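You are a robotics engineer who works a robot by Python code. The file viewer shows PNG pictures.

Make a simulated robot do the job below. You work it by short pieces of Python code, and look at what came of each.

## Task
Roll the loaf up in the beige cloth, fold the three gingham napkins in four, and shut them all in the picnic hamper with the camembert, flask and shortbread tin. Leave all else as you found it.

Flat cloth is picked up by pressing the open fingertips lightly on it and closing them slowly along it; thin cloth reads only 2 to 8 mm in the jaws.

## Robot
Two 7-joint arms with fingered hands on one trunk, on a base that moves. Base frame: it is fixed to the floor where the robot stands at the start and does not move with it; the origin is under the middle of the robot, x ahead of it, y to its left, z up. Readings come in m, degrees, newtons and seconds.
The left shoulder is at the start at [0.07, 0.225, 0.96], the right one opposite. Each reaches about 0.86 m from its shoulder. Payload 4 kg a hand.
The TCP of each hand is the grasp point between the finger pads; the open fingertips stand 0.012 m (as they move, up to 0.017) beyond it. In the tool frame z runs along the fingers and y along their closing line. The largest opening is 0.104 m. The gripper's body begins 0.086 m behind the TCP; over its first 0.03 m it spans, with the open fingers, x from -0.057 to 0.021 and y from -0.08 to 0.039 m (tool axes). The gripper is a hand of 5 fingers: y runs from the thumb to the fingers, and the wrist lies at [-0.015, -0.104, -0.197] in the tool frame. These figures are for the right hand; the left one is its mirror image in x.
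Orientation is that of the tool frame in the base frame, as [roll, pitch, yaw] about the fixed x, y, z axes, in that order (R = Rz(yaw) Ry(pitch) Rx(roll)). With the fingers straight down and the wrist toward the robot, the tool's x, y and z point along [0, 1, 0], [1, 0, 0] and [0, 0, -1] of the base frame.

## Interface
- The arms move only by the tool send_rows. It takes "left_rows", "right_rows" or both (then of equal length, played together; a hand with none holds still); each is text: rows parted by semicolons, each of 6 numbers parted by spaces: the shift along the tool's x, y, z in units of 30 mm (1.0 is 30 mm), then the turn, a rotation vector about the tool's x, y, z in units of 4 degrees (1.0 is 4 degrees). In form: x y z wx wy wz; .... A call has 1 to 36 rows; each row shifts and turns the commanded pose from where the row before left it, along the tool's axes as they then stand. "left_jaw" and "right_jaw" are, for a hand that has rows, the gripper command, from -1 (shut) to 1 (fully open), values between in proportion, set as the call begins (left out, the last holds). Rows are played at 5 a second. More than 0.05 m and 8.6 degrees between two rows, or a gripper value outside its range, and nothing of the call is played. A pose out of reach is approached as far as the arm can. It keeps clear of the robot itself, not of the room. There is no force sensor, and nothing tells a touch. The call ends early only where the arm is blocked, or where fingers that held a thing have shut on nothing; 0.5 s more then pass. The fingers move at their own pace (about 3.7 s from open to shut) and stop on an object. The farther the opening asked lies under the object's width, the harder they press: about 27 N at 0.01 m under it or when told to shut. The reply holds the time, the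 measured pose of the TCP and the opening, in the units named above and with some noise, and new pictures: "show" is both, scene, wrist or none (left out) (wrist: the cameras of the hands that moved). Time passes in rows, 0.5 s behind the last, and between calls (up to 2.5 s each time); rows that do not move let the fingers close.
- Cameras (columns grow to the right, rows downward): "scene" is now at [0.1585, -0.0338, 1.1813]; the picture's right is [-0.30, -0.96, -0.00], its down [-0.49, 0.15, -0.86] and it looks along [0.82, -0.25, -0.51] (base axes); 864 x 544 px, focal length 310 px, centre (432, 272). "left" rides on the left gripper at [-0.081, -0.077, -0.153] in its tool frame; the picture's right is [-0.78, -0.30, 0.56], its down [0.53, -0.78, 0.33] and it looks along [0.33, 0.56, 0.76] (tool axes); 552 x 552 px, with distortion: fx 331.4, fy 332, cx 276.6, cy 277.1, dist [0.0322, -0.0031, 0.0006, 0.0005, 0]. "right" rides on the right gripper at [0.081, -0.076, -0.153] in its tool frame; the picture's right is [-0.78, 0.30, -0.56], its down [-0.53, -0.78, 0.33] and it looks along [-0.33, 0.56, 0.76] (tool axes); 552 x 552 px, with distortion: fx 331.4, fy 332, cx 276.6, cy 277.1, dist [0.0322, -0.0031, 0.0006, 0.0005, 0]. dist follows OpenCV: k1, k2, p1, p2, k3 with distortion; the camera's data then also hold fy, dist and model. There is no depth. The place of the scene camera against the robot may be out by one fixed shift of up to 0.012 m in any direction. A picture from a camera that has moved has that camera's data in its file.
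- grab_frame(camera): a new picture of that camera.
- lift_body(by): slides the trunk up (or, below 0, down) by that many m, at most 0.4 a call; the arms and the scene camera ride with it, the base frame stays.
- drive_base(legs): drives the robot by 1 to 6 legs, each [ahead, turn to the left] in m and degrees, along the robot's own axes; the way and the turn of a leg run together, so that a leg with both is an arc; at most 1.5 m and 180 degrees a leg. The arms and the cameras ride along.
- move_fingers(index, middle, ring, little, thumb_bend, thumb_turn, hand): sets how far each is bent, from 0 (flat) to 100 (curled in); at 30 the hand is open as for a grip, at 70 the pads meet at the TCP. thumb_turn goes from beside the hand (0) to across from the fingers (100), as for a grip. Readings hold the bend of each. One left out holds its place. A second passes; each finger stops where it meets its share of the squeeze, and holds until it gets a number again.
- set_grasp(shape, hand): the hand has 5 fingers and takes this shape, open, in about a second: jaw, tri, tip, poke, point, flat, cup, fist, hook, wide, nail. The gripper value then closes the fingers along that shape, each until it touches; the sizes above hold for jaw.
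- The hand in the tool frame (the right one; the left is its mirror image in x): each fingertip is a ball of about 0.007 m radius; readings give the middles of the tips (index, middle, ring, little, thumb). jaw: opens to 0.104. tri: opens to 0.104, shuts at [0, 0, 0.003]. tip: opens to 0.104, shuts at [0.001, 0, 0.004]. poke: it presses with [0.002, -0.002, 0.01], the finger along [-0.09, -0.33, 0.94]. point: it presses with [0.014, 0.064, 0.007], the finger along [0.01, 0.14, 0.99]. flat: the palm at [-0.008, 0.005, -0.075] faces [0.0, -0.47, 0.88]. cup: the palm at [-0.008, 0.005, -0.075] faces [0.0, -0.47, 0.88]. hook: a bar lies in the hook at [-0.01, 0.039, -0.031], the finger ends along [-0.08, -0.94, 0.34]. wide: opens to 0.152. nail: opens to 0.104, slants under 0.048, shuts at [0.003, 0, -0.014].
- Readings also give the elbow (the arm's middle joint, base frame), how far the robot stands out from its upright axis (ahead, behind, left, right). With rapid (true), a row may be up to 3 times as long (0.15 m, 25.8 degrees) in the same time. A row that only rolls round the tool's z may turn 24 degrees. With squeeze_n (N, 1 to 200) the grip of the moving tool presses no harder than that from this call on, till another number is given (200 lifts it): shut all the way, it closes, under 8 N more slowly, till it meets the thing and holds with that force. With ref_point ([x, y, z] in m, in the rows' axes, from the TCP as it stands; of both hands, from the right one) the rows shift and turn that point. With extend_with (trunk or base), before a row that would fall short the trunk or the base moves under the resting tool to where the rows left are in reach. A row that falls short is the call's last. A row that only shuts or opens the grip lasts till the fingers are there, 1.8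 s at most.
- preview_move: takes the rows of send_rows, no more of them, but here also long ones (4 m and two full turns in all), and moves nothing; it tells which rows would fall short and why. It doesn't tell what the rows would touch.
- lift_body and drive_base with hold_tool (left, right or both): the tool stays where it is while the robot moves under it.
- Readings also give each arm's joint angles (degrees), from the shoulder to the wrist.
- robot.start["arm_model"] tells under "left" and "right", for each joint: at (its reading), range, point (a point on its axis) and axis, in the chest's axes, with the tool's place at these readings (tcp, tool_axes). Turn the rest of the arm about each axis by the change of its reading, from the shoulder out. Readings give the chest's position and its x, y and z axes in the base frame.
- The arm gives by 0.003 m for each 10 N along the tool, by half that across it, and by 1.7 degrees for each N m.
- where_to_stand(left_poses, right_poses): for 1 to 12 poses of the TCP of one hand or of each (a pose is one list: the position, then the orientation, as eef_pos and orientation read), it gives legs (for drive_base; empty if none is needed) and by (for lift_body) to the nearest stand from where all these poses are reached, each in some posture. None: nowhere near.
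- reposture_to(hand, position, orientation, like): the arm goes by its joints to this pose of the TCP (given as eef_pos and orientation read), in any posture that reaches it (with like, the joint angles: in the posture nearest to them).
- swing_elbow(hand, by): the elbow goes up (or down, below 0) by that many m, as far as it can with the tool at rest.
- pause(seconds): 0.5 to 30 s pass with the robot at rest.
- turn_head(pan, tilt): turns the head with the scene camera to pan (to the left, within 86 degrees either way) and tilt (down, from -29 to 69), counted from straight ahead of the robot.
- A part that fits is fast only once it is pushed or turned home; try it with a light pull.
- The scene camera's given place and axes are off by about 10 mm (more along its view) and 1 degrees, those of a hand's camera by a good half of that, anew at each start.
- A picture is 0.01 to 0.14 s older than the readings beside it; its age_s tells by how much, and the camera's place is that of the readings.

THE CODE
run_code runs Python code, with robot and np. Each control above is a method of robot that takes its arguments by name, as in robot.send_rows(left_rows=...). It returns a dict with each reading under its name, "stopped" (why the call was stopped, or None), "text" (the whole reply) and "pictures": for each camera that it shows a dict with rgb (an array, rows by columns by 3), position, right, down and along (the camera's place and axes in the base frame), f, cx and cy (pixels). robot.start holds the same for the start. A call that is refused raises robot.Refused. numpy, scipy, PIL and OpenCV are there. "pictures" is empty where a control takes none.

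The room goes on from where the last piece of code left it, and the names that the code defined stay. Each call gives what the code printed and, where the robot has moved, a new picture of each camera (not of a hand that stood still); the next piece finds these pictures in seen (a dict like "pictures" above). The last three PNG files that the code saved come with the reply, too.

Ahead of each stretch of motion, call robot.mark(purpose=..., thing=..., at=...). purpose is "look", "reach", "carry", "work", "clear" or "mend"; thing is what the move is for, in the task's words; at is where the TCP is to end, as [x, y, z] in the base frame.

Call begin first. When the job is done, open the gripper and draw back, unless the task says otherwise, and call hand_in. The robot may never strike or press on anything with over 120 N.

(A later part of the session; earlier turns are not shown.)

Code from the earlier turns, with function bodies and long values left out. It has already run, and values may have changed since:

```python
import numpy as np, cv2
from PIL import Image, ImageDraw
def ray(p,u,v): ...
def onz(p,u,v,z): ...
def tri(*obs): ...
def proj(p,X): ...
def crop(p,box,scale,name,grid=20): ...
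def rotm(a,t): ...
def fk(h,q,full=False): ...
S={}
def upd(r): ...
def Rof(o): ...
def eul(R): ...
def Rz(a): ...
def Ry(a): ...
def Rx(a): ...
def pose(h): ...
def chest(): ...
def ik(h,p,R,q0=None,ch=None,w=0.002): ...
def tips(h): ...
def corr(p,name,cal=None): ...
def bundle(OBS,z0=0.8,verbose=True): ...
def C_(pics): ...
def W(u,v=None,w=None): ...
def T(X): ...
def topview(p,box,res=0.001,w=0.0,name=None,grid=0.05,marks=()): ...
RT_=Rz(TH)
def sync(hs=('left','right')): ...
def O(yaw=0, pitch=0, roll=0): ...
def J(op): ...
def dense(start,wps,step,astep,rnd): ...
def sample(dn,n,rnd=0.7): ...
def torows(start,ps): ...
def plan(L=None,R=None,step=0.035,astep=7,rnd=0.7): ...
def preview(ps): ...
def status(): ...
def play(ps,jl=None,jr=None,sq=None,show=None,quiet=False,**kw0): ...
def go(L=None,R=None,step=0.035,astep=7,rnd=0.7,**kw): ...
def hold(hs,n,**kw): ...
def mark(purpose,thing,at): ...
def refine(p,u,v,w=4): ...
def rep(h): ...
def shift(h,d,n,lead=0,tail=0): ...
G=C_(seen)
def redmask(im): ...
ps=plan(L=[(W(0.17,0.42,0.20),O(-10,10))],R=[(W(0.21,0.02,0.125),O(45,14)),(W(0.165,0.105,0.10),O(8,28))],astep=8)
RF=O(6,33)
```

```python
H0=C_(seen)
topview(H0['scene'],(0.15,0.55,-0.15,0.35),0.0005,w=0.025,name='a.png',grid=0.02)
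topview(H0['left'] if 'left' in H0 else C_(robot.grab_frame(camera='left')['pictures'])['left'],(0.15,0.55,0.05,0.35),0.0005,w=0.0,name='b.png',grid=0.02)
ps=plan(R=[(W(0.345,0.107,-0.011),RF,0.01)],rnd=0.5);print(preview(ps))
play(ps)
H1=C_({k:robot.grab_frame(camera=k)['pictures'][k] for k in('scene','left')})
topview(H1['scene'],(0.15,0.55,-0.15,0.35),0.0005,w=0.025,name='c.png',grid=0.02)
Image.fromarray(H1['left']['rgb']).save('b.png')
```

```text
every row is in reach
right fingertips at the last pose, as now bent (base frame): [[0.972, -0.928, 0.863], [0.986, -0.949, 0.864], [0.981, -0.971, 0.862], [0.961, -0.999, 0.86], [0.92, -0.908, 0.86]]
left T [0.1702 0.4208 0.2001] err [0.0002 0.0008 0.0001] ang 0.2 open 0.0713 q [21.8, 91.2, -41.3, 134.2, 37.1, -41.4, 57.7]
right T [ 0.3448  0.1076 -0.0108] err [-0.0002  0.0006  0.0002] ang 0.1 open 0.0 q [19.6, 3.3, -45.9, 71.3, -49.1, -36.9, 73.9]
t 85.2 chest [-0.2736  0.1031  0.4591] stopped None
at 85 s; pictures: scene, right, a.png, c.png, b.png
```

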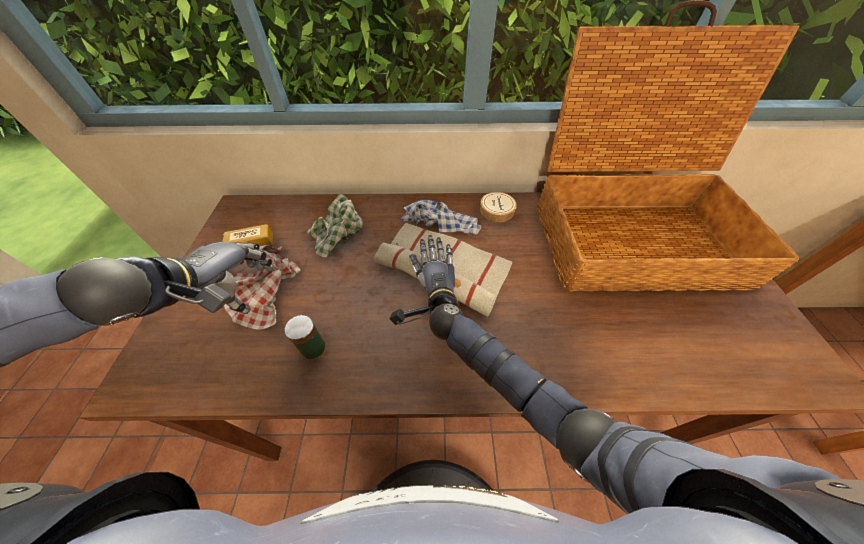

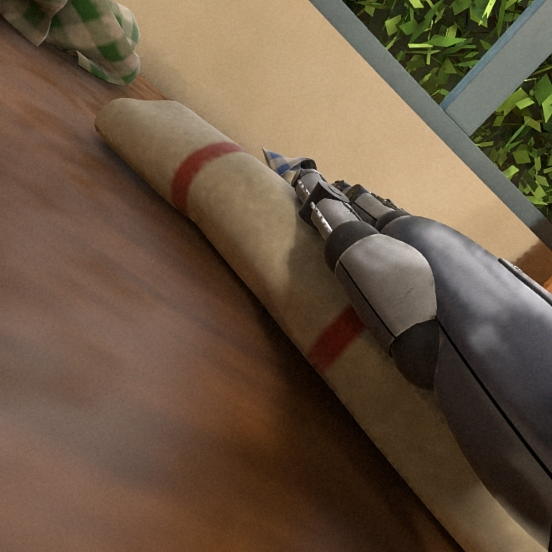

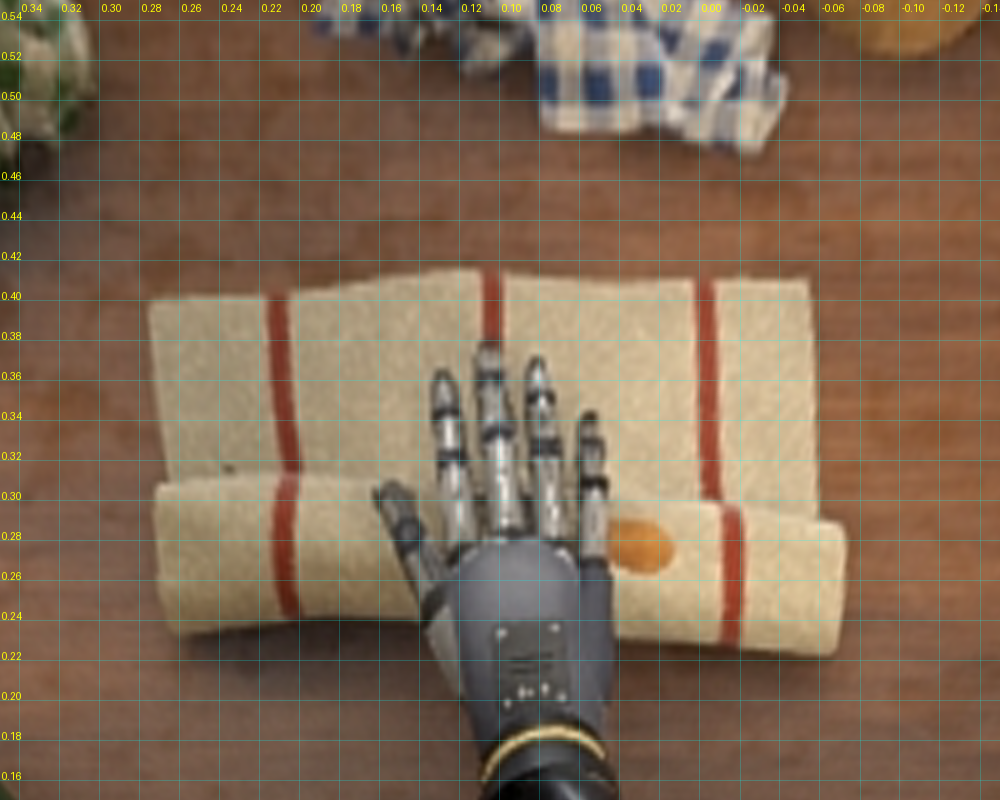

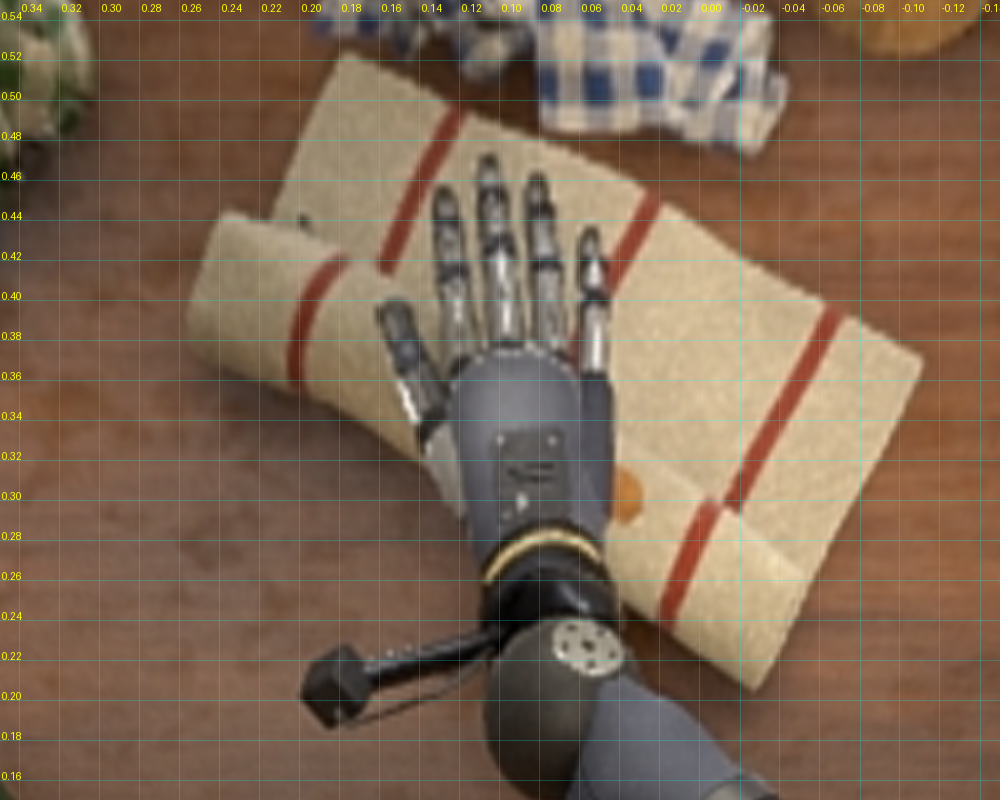

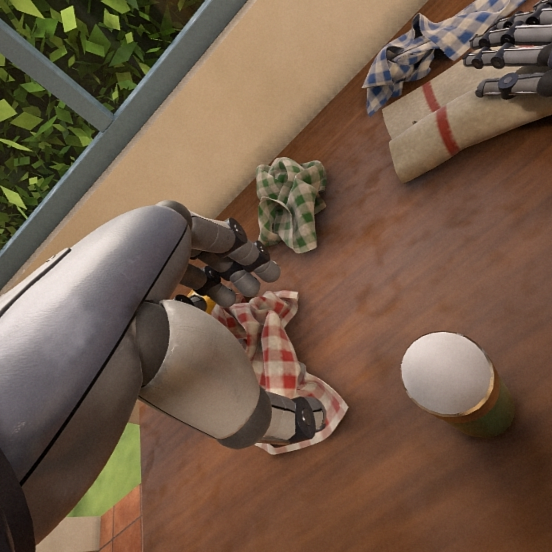

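```python
mark('mend','roll the loaf in the beige cloth',W(0.25,0.135,0.03))
go(R=[(W(0.343,0.108,0.025),O(4,31),0.015),(W(0.25,0.135,0.035),O(-4,30))],step=0.025)
H=C_({k:robot.grab_frame(camera=k)['pictures'][k] for k in('scene','left','right')})
topview(H['scene'],(0.15,0.6,-0.15,0.35),0.0005,w=0.025,name='a.png',grid=0.02)
```

```text
left T [0.1705 0.4208 0.1999] err [ 0.0005  0.0008 -0.0001] ang 0.2 open 0.0713 q [21.7, 91.2, -41.4, 134.1, 36.9, -41.3, 57.8]
right T [0.2497 0.1354 0.0353] err [-0.0003  0.0004  0.0003] ang 0.2 open 0.0 q [8.3, -1.2, -49.0, 90.8, -53.0, -60.3, 66.9]
t 87.4 chest [-0.2733  0.103   0.4599] stopped None
at 87 s; pictures: scene, right, a.png
```

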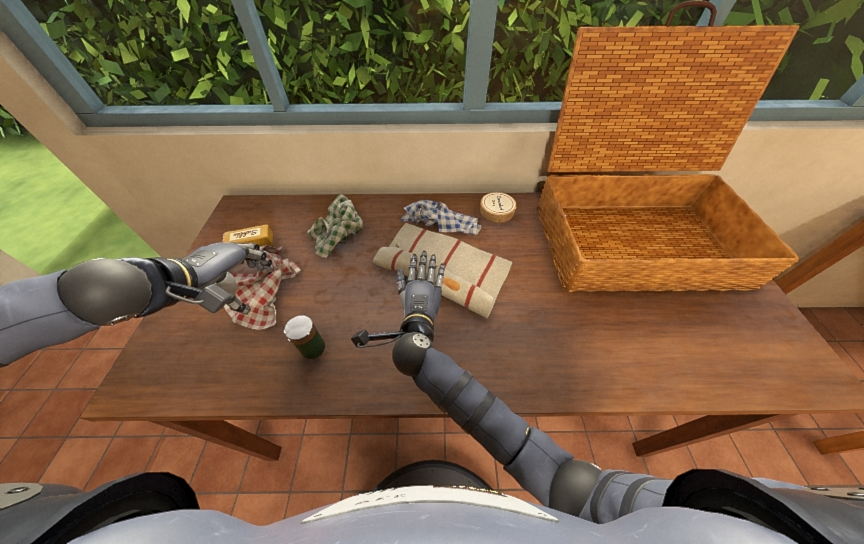

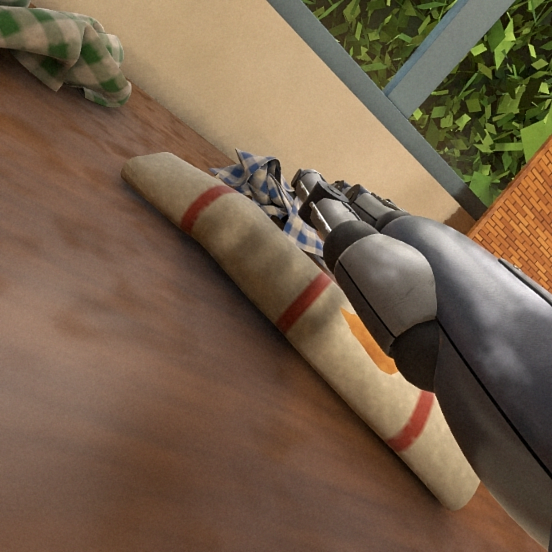

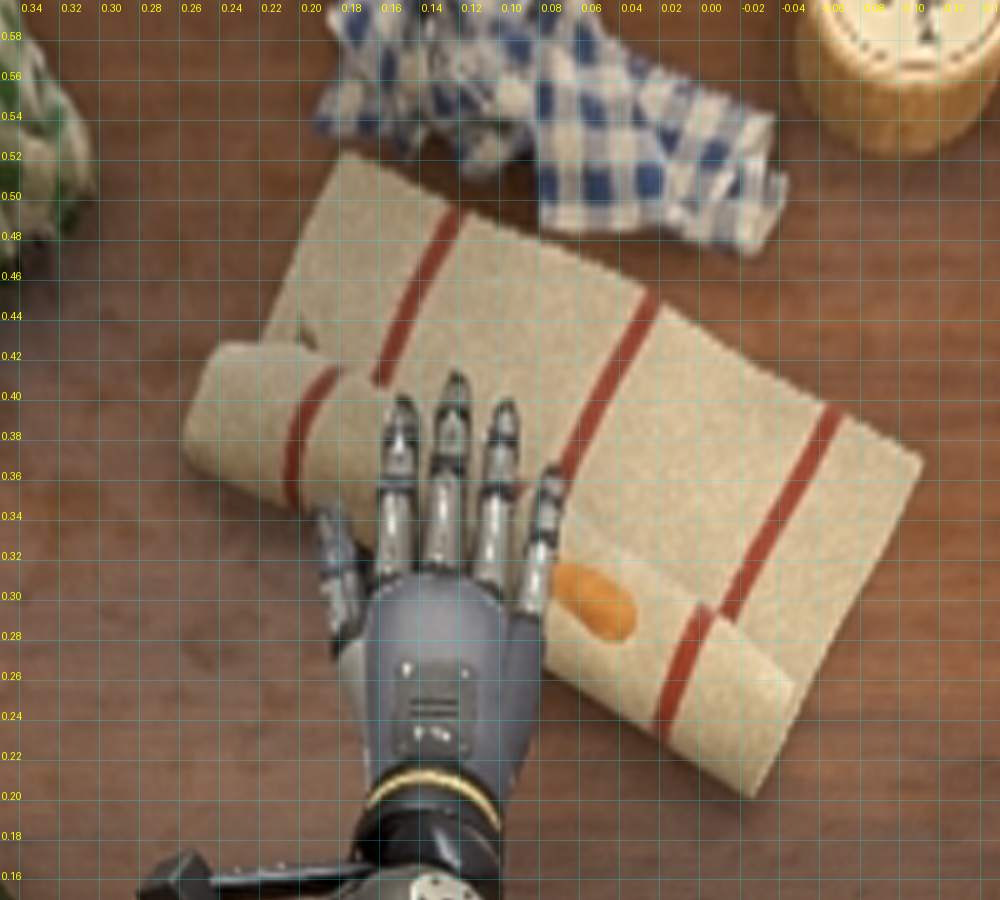

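```python
def stroke(c,hd,yaw,prof,pitch=30,back=0.058):
    d=np.array([np.cos(np.radians(hd)),np.sin(np.radians(hd))]);s=np.array(c)-back*d;R=O(yaw,pitch)
    wp=[(W(*(s-0.004*d),prof[0][1]+0.018),R,0.02),(W(*s,prof[0][1]),R,0.007)]
    for x,w in prof[1:]: wp.append((W(*(s+x*d),w),R,0.011))
    return wp
mark('work','roll the loaf in the beige cloth',W(0.377,0.076,-0.008))
ps=plan(R=stroke((0.32,0.11),-30,-8,[(0,-0.012),(0.03,-0.010),(0.06,-0.006),(0.085,-0.004),(0.125,-0.008)]),rnd=0.5)
print(preview(ps));play(ps)
print(S['right_bend']);print(T(tips('right')))
H=C_({k:robot.grab_frame(camera=k)['pictures'][k] for k in('scene',)})
topview(H['scene'],(0.15,0.6,-0.15,0.35),0.0005,w=0.025,name='a.png',grid=0.02)
```

```text
every row is in reach
right fingertips at the last pose, as now bent (base frame): [[1.015, -0.972, 0.862], [1.024, -0.995, 0.862], [1.013, -1.016, 0.861], [0.987, -1.037, 0.861], [0.97, -0.941, 0.861]]
left T [0.17   0.4209 0.2001] err [-0.      0.0009  0.0001] ang 0.2 open 0.0713 q [21.7, 91.2, -41.4, 134.2, 36.9, -41.3, 57.8]
right T [ 0.3785  0.0778 -0.0056] err [0.0005 0.0013 0.0024] ang 0.4 open 0.0 q [26.8, 0.4, -47.9, 63.6, -46.2, -49.8, 80.2]
t 91.3 chest [-0.2739  0.1032  0.4597] stopped None
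[0.0, 0.0, 0.0, 1.0, 33.0, 0.0]
[[0.4509 0.0804 0.064 ]
 [0.4581 0.0561 0.0654]
 [0.4456 0.0357 0.0631]
 [0.4171 0.0173 0.0626]
 [0.4089 0.113  0.0639]]
at 91 s; pictures: scene, right, a.png
```

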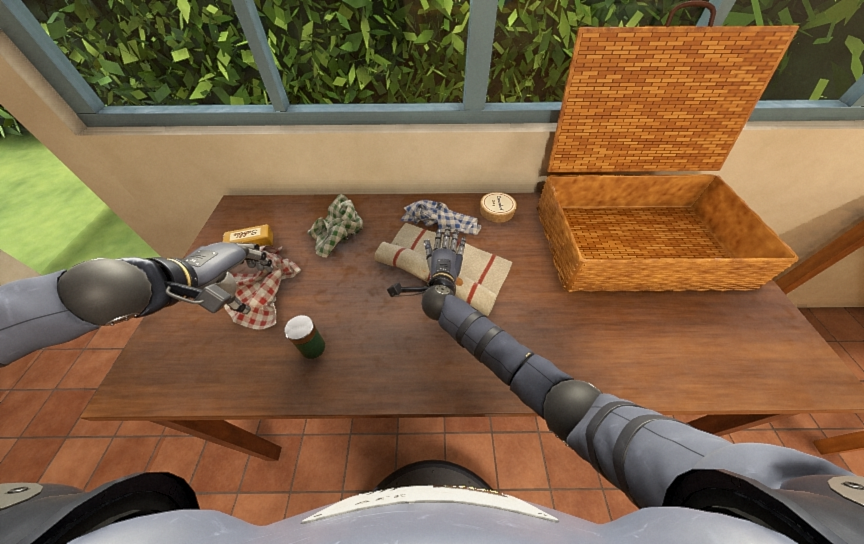

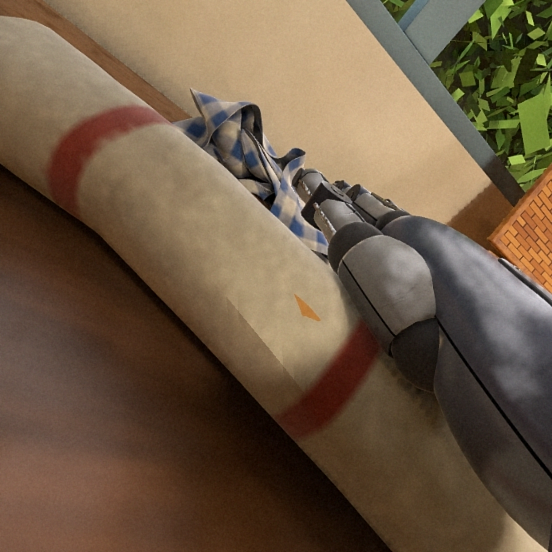

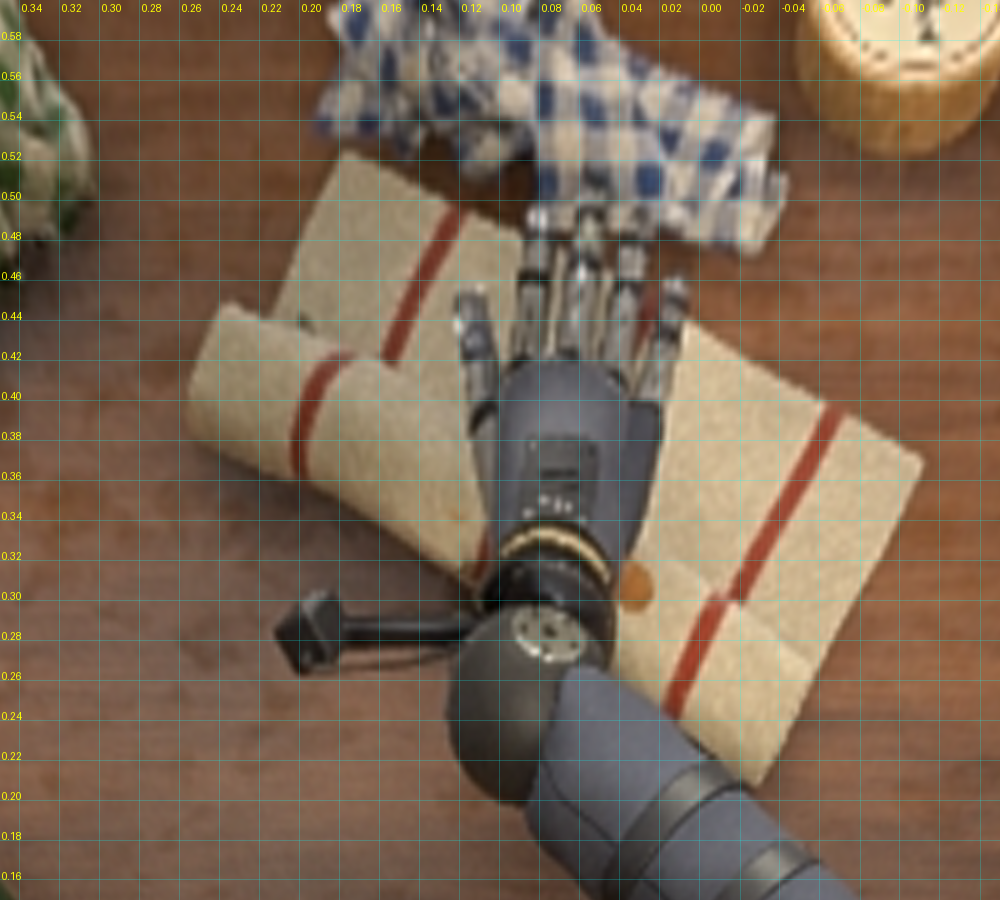

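```python
Hr=C_(seen)['right']
d31=np.array([np.cos(np.radians(-31)),np.sin(np.radians(-31)),0]);ax=np.array([-d31[1],d31[0],0])
c0=np.array([0.325,0.107,0])
print('cam',T(Hr['position']))
for (u,v) in [(165,121),(220,168),(280,222),(327,263),(100,234),(200,334),(290,430),(380,535)]:
    o,d=ray(Hr,u,v);o=T(o);d=d@RT_
    out=[]
    for s in(-0.03,-0.015,0,0.015):
        t=(s-(o-c0)@d31)/(d@d31);X=o+t*d;out.append((round(float((X-c0)@ax),3),round(float(X[2]),4)))
    print((u,v),out)
```

```text
cam [0.2514 0.1785 0.0845]
(165, 121) [(0.068, 0.0644), (0.077, 0.06), (0.087, 0.0557), (0.096, 0.0514)]
(220, 168) [(0.051, 0.0652), (0.058, 0.0611), (0.064, 0.0569), (0.07, 0.0528)]
(280, 222) [(0.034, 0.0657), (0.036, 0.0617), (0.038, 0.0576), (0.04, 0.0536)]
(327, 263) [(0.02, 0.0663), (0.02, 0.0623), (0.019, 0.0584), (0.018, 0.0545)]
(100, 234) [(0.067, 0.0303), (0.077, 0.0187), (0.086, 0.0071), (0.096, -0.0046)]
(200, 334) [(0.031, 0.0296), (0.032, 0.0178), (0.034, 0.006), (0.035, -0.0058)]
(290, 430) [(-0.003, 0.0279), (-0.008, 0.0157), (-0.014, 0.0035), (-0.02, -0.0086)]
(380, 535) [(-0.037, 0.0245), (-0.05, 0.0116), (-0.063, -0.0013), (-0.076, -0.0142)]
at 91 s; pictures: none, as the robot has not moved
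```

```python
mark('work','roll the loaf in the beige cloth',W(0.345,0.095,-0.018))
wp=stroke((0.334,0.101),-30,-8,[(0,-0.019),(0.035,-0.019),(0.07,-0.017)])
wp=[(W(0.372,0.08,0.018),O(-8,30),0.015),(wp[0][0]+np.array([0,0,0.016]),wp[0][1],0.03)]+wp
ps=plan(R=wp,rnd=0.5)
play(ps)
print(S['right_bend']);print(T(tips('right')))
H=C_({k:robot.grab_frame(camera=k)['pictures'][k] for k in('scene',)})
topview(H['scene'],(0.15,0.6,-0.15,0.35),0.0005,w=0.025,name='a.png',grid=0.02)
```

```text
left T [0.1697 0.4208 0.2003] err [-0.0003  0.0008  0.0003] ang 0.2 open 0.0713 q [21.8, 91.2, -41.4, 134.2, 36.9, -41.3, 57.8]
right T [ 0.3442  0.0964 -0.0148] err [-0.0002  0.0014  0.0022] ang 0.7 open 0.096 q [23.0, 0.1, -50.6, 67.1, -49.6, -53.4, 82.7]
t 95.3 chest [-0.2742  0.1031  0.4597] stopped None
[1.0, 0.0, 0.0, 0.0, 70.0, 0.0]
[[0.416  0.099  0.0549]
 [0.4233 0.0746 0.0567]
 [0.4108 0.0542 0.0544]
 [0.3818 0.0356 0.0552]
 [0.374  0.1332 0.056 ]]
at 95 s; pictures: scene, right, a.png
```

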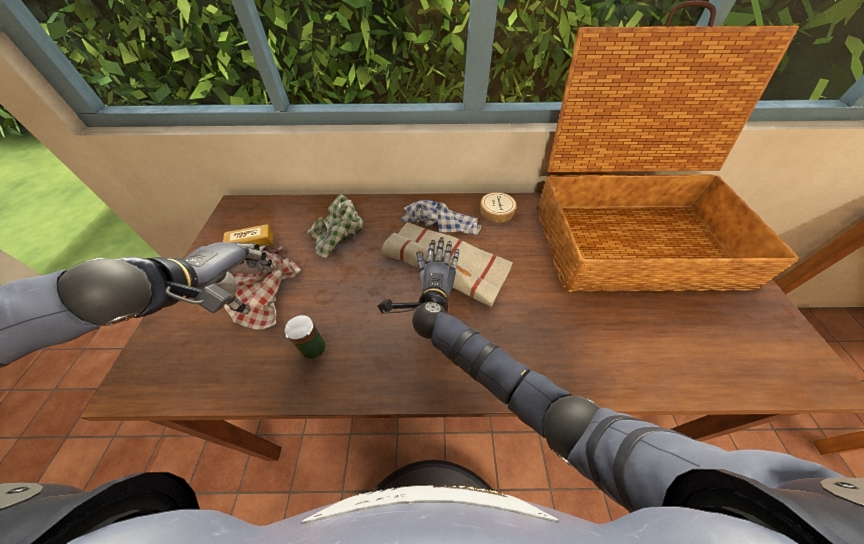

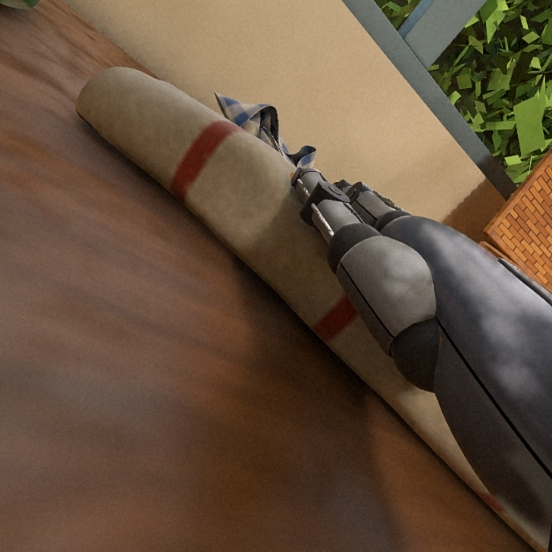

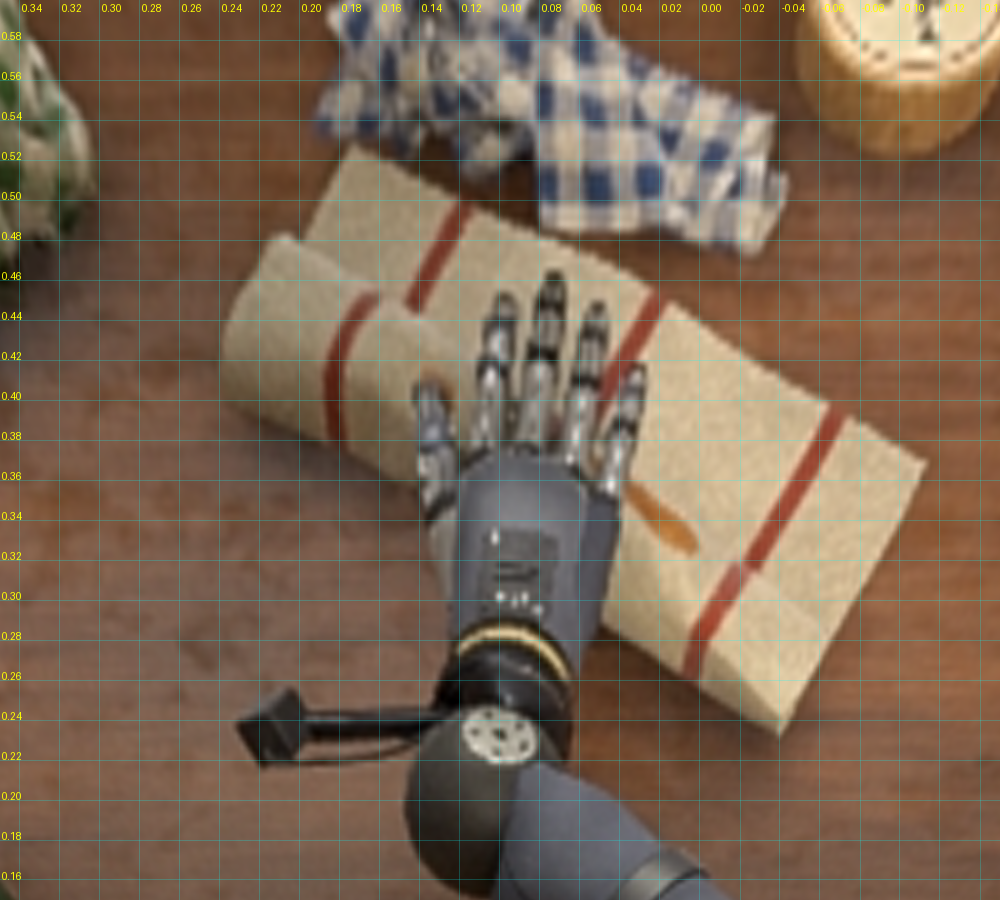

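```python
dd=np.array([np.cos(np.radians(-30)),np.sin(np.radians(-30))]);s=np.array([0.3444,0.095])
go(R=[(W(*(s+0.04*dd),-0.0165),O(-8,29),0.01)],rnd=0.4)
H=C_({k:robot.grab_frame(camera=k)['pictures'][k] for k in('scene',)})
topview(H['scene'],(0.15,0.6,-0.15,0.35),0.0005,w=0.025,name='a.png',grid=0.02)
```

```text
left T [0.1694 0.421  0.2004] err [-0.0006  0.001   0.0004] ang 0.2 open 0.0713 q [21.7, 91.2, -41.4, 134.2, 36.9, -41.3, 57.8]
right T [ 0.3789  0.0772 -0.0116] err [-0.0002  0.0022  0.0049] ang 1.1 open 0.096 q [27.1, 0.3, -48.3, 62.1, -46.7, -49.2, 81.7]
t 97.0 chest [-0.2746  0.1032  0.4597] stopped None
at 97 s; pictures: scene, right, a.png
```

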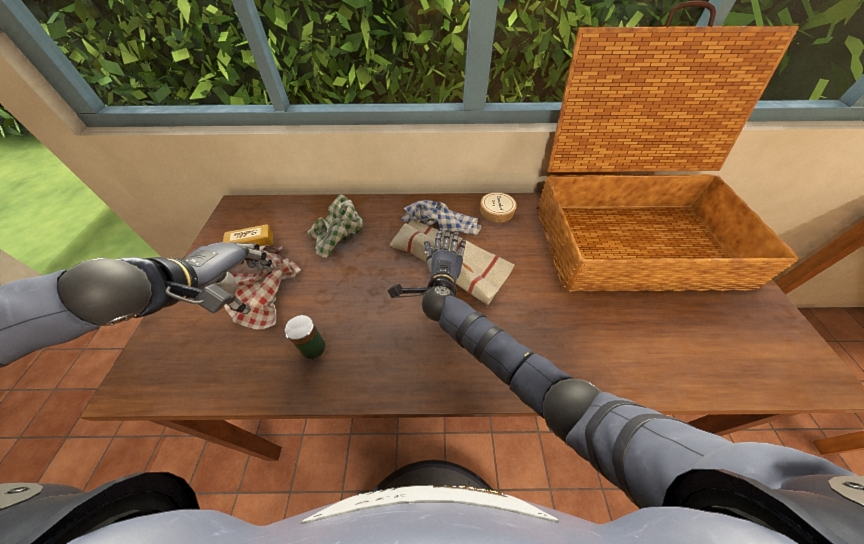

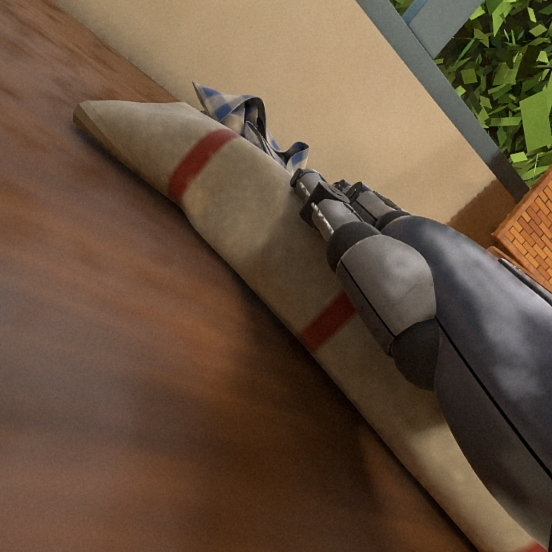

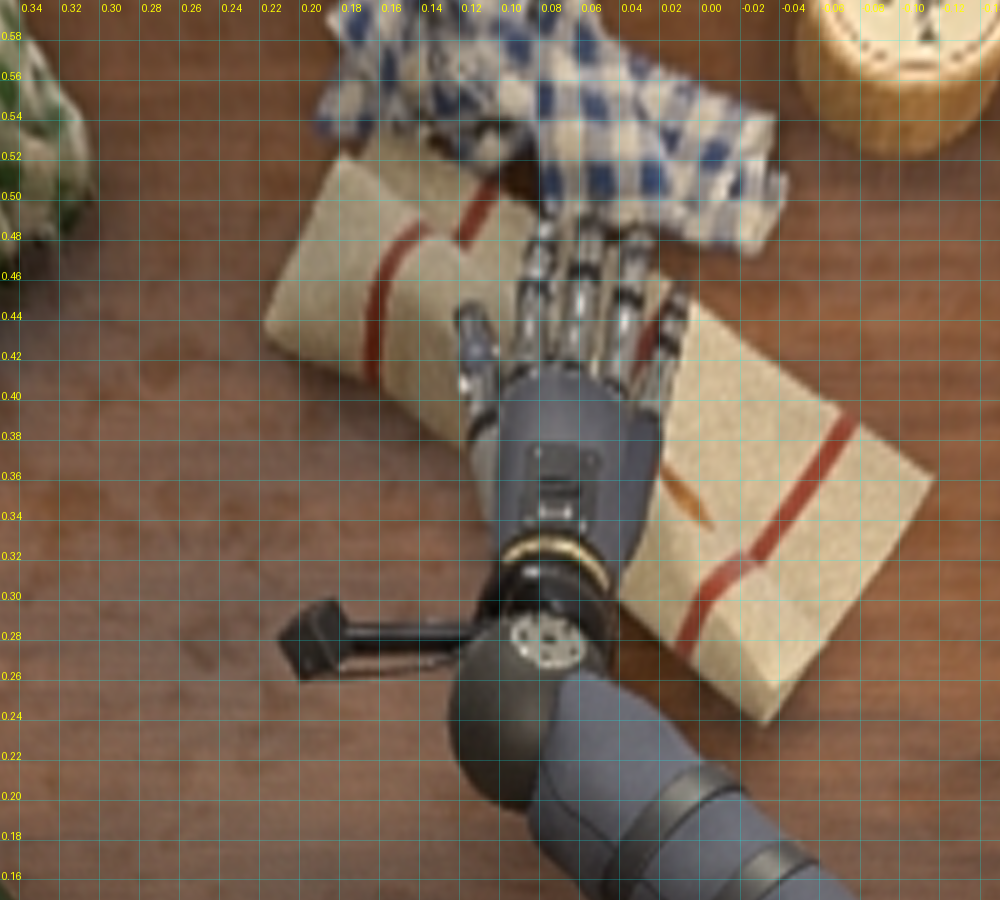

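```python
go(R=[(W(0.378,0.076,0.02),O(-8,29),0.012),(W(0.29,0.105,0.032),O(-10,28))],step=0.025)
H=C_({k:robot.grab_frame(camera=k)['pictures'][k] for k in('scene','left','right')})
topview(H['scene'],(0.15,0.6,-0.15,0.35),0.0005,w=0.025,name='a.png',grid=0.02)
```

```text
left T [0.1705 0.4208 0.2001] err [0.0005 0.0008 0.0001] ang 0.2 open 0.0713 q [21.8, 91.2, -41.4, 134.2, 37.0, -41.4, 57.8]
right T [0.29   0.105  0.0312] err [-0.      0.     -0.0008] ang 0.4 open 0.096 q [17.7, 2.1, -52.1, 85.6, -45.1, -66.7, 72.2]
t 99.3 chest [-0.2732  0.1029  0.4595] stopped None
at 99 s; pictures: scene, right, a.png
```

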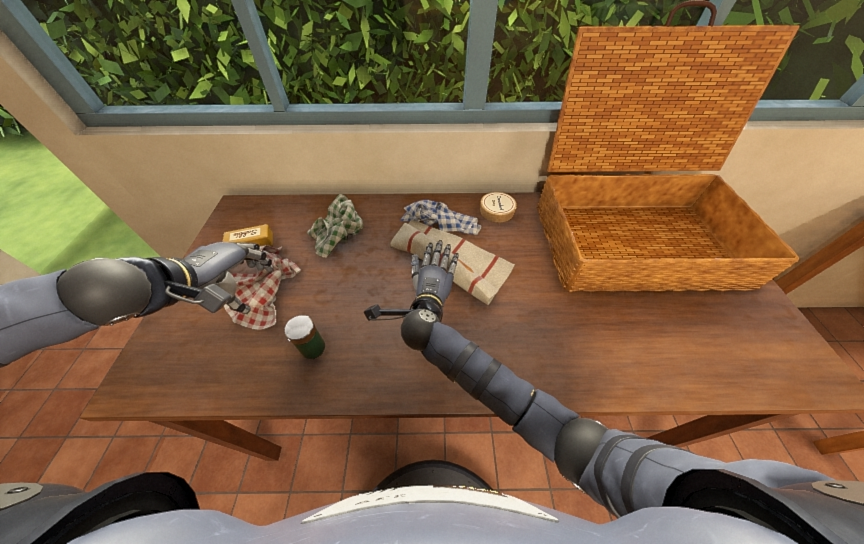

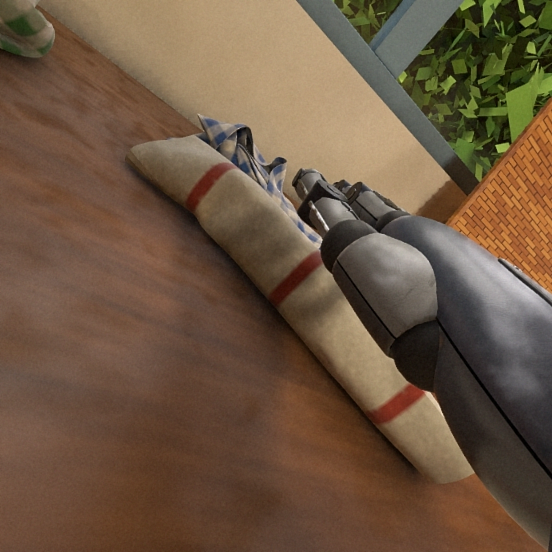

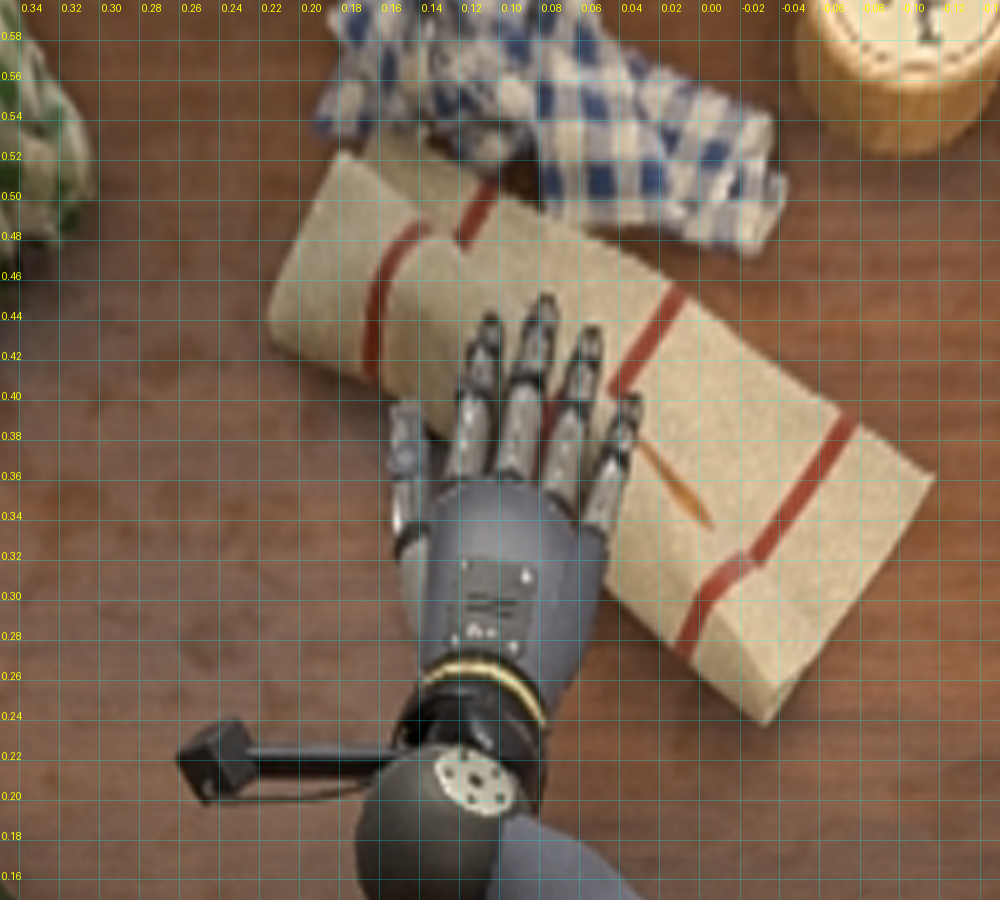

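```python
mark('mend','loaf in the beige cloth, draw it back from the blue napkin',W(0.375,0.083,0.03))
ps=plan(L=[(W(0.30,0.20,0.14),O(-35,10)),(W(0.362,0.095,0.10),O(-42,10))],R=[(W(0.22,0.0,0.07),O(0,25)),(W(0.13,-0.10,0.08),O(5,22))],astep=8)
print(preview(ps));play(ps,jl=0.10)
H=C_({k:robot.grab_frame(camera=k)['pictures'][k] for k in('scene','left','right')})
topview(H['left'],(0.2,0.6,-0.15,0.3),0.0005,w=0.025,name='a.png',grid=0.02)
```

```text
every row is in reach
left fingertips at the last pose, as now bent (base frame): [[0.956, -0.993, 0.904], [0.966, -0.979, 0.904], [0.976, -0.966, 0.908], [0.981, -0.952, 0.919], [0.892, -0.938, 0.89]]
right fingertips at the last pose, as now bent (base frame): [[0.789, -1.154, 0.938], [0.804, -1.174, 0.938], [0.798, -1.197, 0.938], [0.777, -1.223, 0.942], [0.739, -1.134, 0.944]]
left T [0.3625 0.0962 0.0999] err [ 0.0005  0.0012 -0.0001] ang 0.2 open 0.0974 q [50.7, 18.7, -60.2, 77.7, 45.2, -47.7, 7.5]
right T [ 0.1298 -0.099   0.0803] err [-0.0002  0.001   0.0003] ang 0.4 open 0.096 q [-9.3, 53.2, -38.6, 134.0, -22.2, -55.6, 69.2]
t 102.4 chest [-0.2735  0.1031  0.4588] stopped None
at 102 s; pictures: scene, right, left, a.png
```

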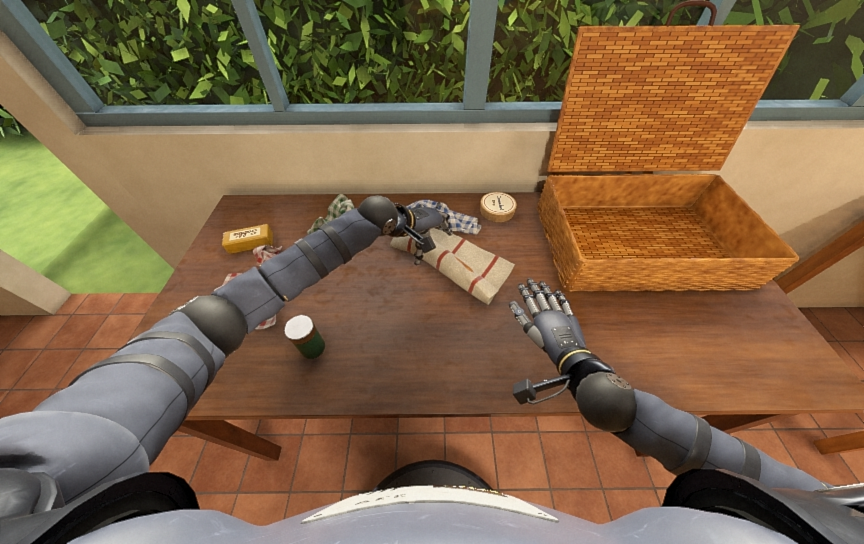

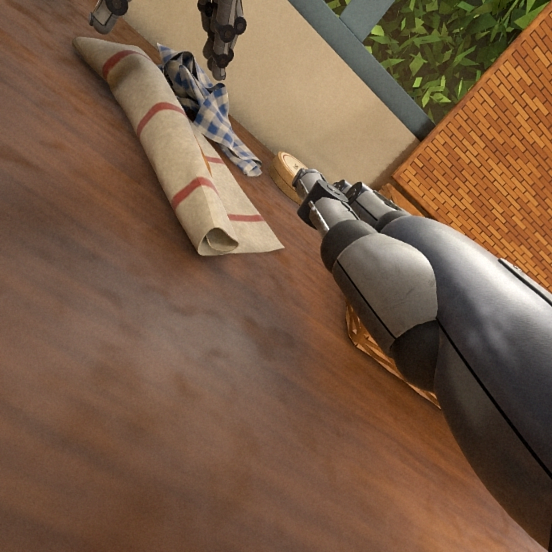

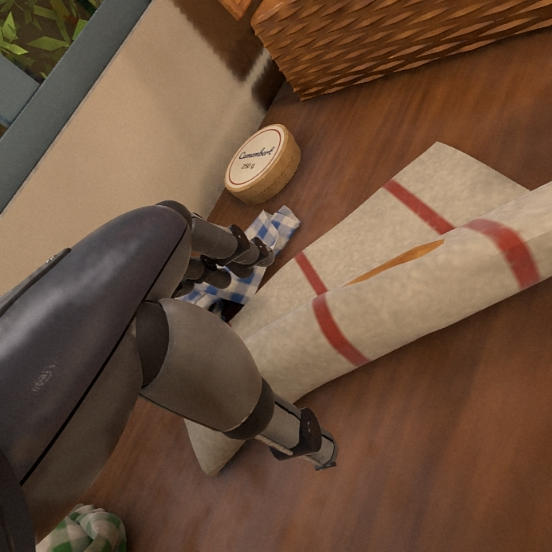

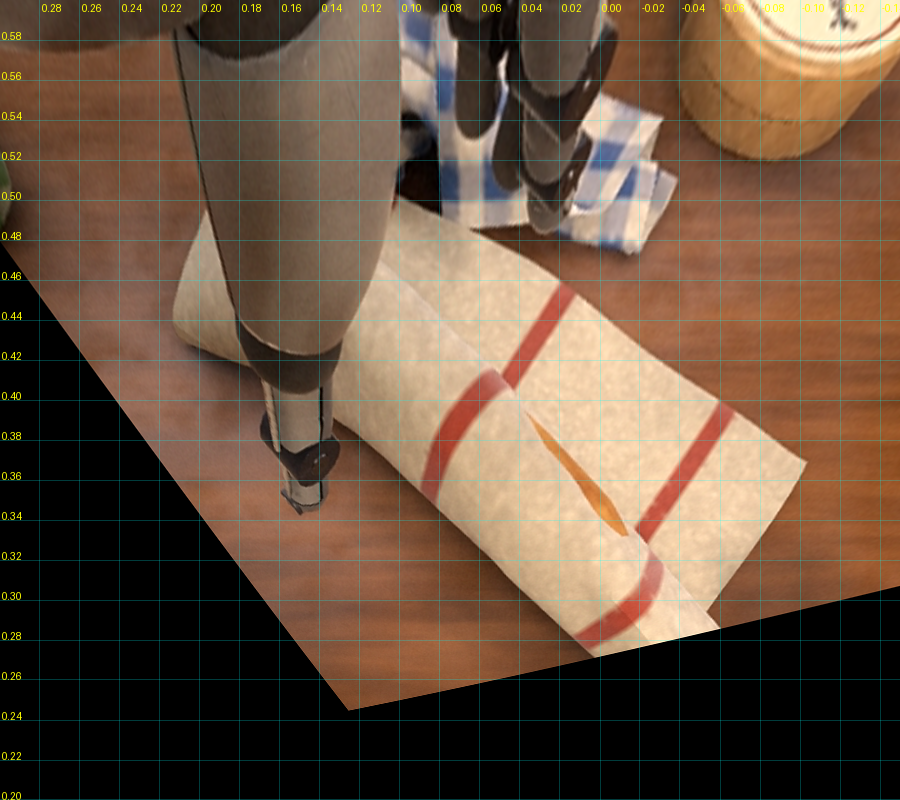

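```python
go(L=[(W(0.372,0.073,0.065),O(-45,10)),(W(0.377,0.068,0.029),O(-45,10),0.015)],step=0.02,quiet=True)
hold(['left'],8,jl=0.035,sq=8)
go(L=[(W(0.365,0.077,0.034),O(-44,8),0.008),(W(0.29,0.12,0.035),O(-30,0),0.02),(W(0.20,0.13,0.034),O(-6,-8),0.02),(W(0.185,0.13,0.028),O(-5,-10),0.01)])
H=C_({k:robot.grab_frame(camera=k)['pictures'][k] for k in('scene','left','right')})
topview(H['scene'],(0.05,0.5,-0.15,0.35),0.0005,w=0.025,name='a.png',grid=0.02)
```

```text
left T [0.3775 0.0687 0.0295] err [0.0005 0.0007 0.0005] ang 0.4 open 0.0505 q [49.5, 10.4, -62.5, 59.7, 50.3, -37.0, -4.6]
right T [ 0.13   -0.0995  0.0799] err [ 0.      0.0005 -0.0001] ang 0.2 open 0.096 q [-9.3, 53.2, -38.7, 134.0, -22.2, -55.6, 69.2]
t 106.7 chest [-0.2734  0.1027  0.4588] stopped None
left T [0.1859 0.1304 0.0311] err [0.0009 0.0004 0.0031] ang 0.4 open 0.051 q [31.2, 19.4, -60.1, 104.2, 14.1, -87.2, 56.8]
right T [ 0.13   -0.0995  0.0798] err [ 0.      0.0005 -0.0002] ang 0.2 open 0.096 q [-9.3, 53.1, -38.7, 133.8, -22.3, -55.5, 69.3]
t 110.0 chest [-0.2734  0.1026  0.4598] stopped None
at 110 s; pictures: scene, left, a.png
```

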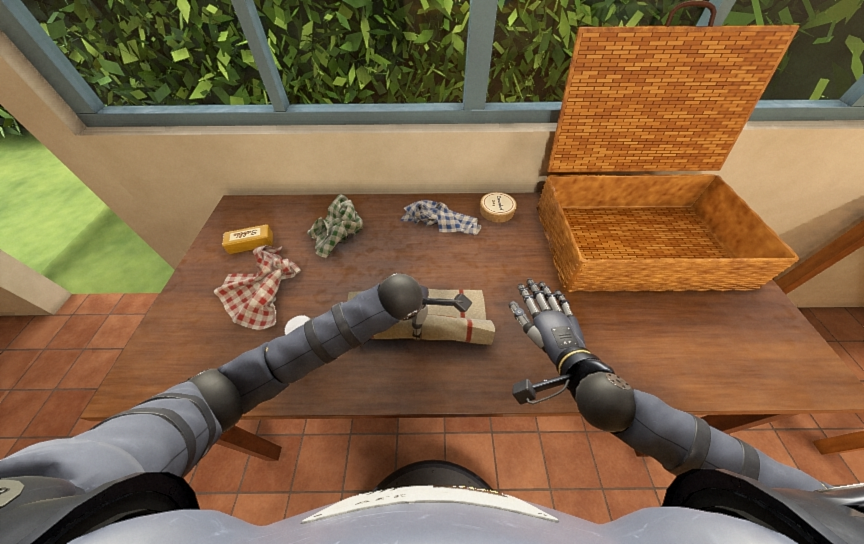

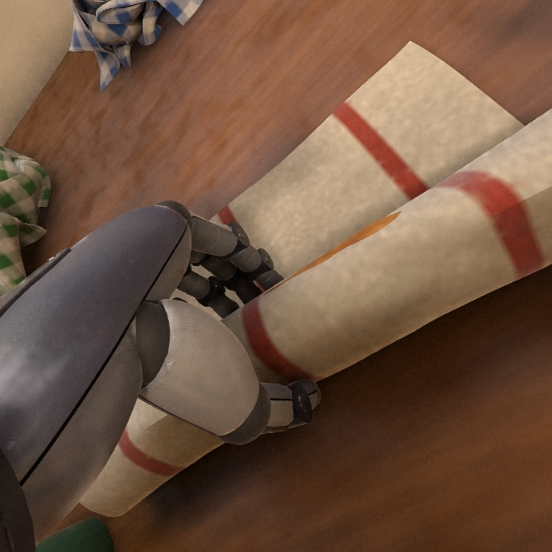

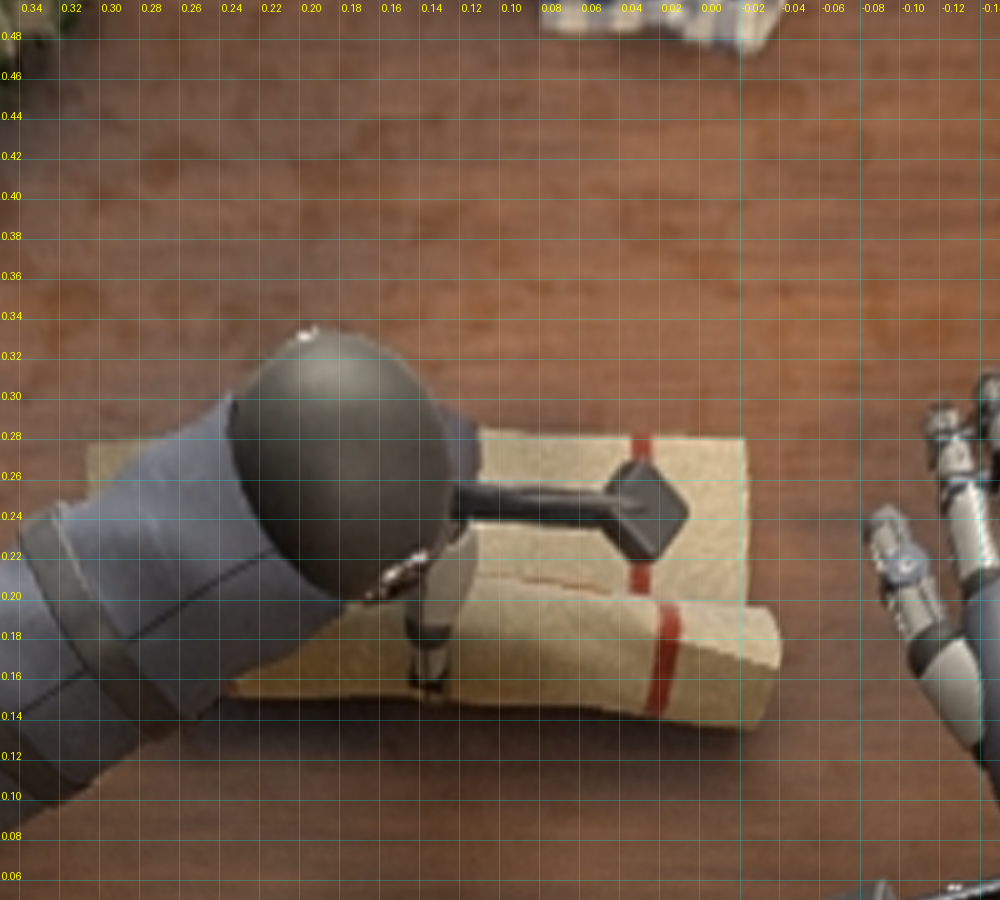

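```python
mark('clear','loaf in the beige cloth',W(0.17,0.42,0.2))
play({'left':shift('left',[0,0,0.005],5)},jl=0.08,quiet=True)
go(L=[(W(0.188,0.132,0.09),O(-5,-5),0.02),(W(0.19,0.25,0.17),O(-8,5)),(W(0.18,0.42,0.20),O(-10,10))],
   R=[(W(0.125,-0.08,0.08),O(5,22),0.005),(W(0.10,0.06,0.055),O(12,22)),(W(0.10,0.11,0.04),O(12,22))])
H=C_({k:robot.grab_frame(camera=k)['pictures'][k] for k in('scene','left','right')})
topview(H['scene'],(0.05,0.4,-0.1,0.4),0.0005,w=0.025,name='a.png',grid=0.02)
```

```text
left T [0.1796 0.4208 0.2008] err [-0.0004  0.0008  0.0008] ang 0.3 open 0.0812 q [10.9, 88.8, -28.6, 132.4, 40.1, -42.8, 54.0]
right T [0.1004 0.1104 0.0392] err [ 0.0004  0.0004 -0.0008] ang 0.4 open 0.096 q [-2.5, 18.4, -59.8, 118.8, -40.3, -64.7, 57.0]
t 114.8 chest [-0.2731  0.1027  0.4597] stopped None
at 115 s; pictures: scene, right, left, a.png
```

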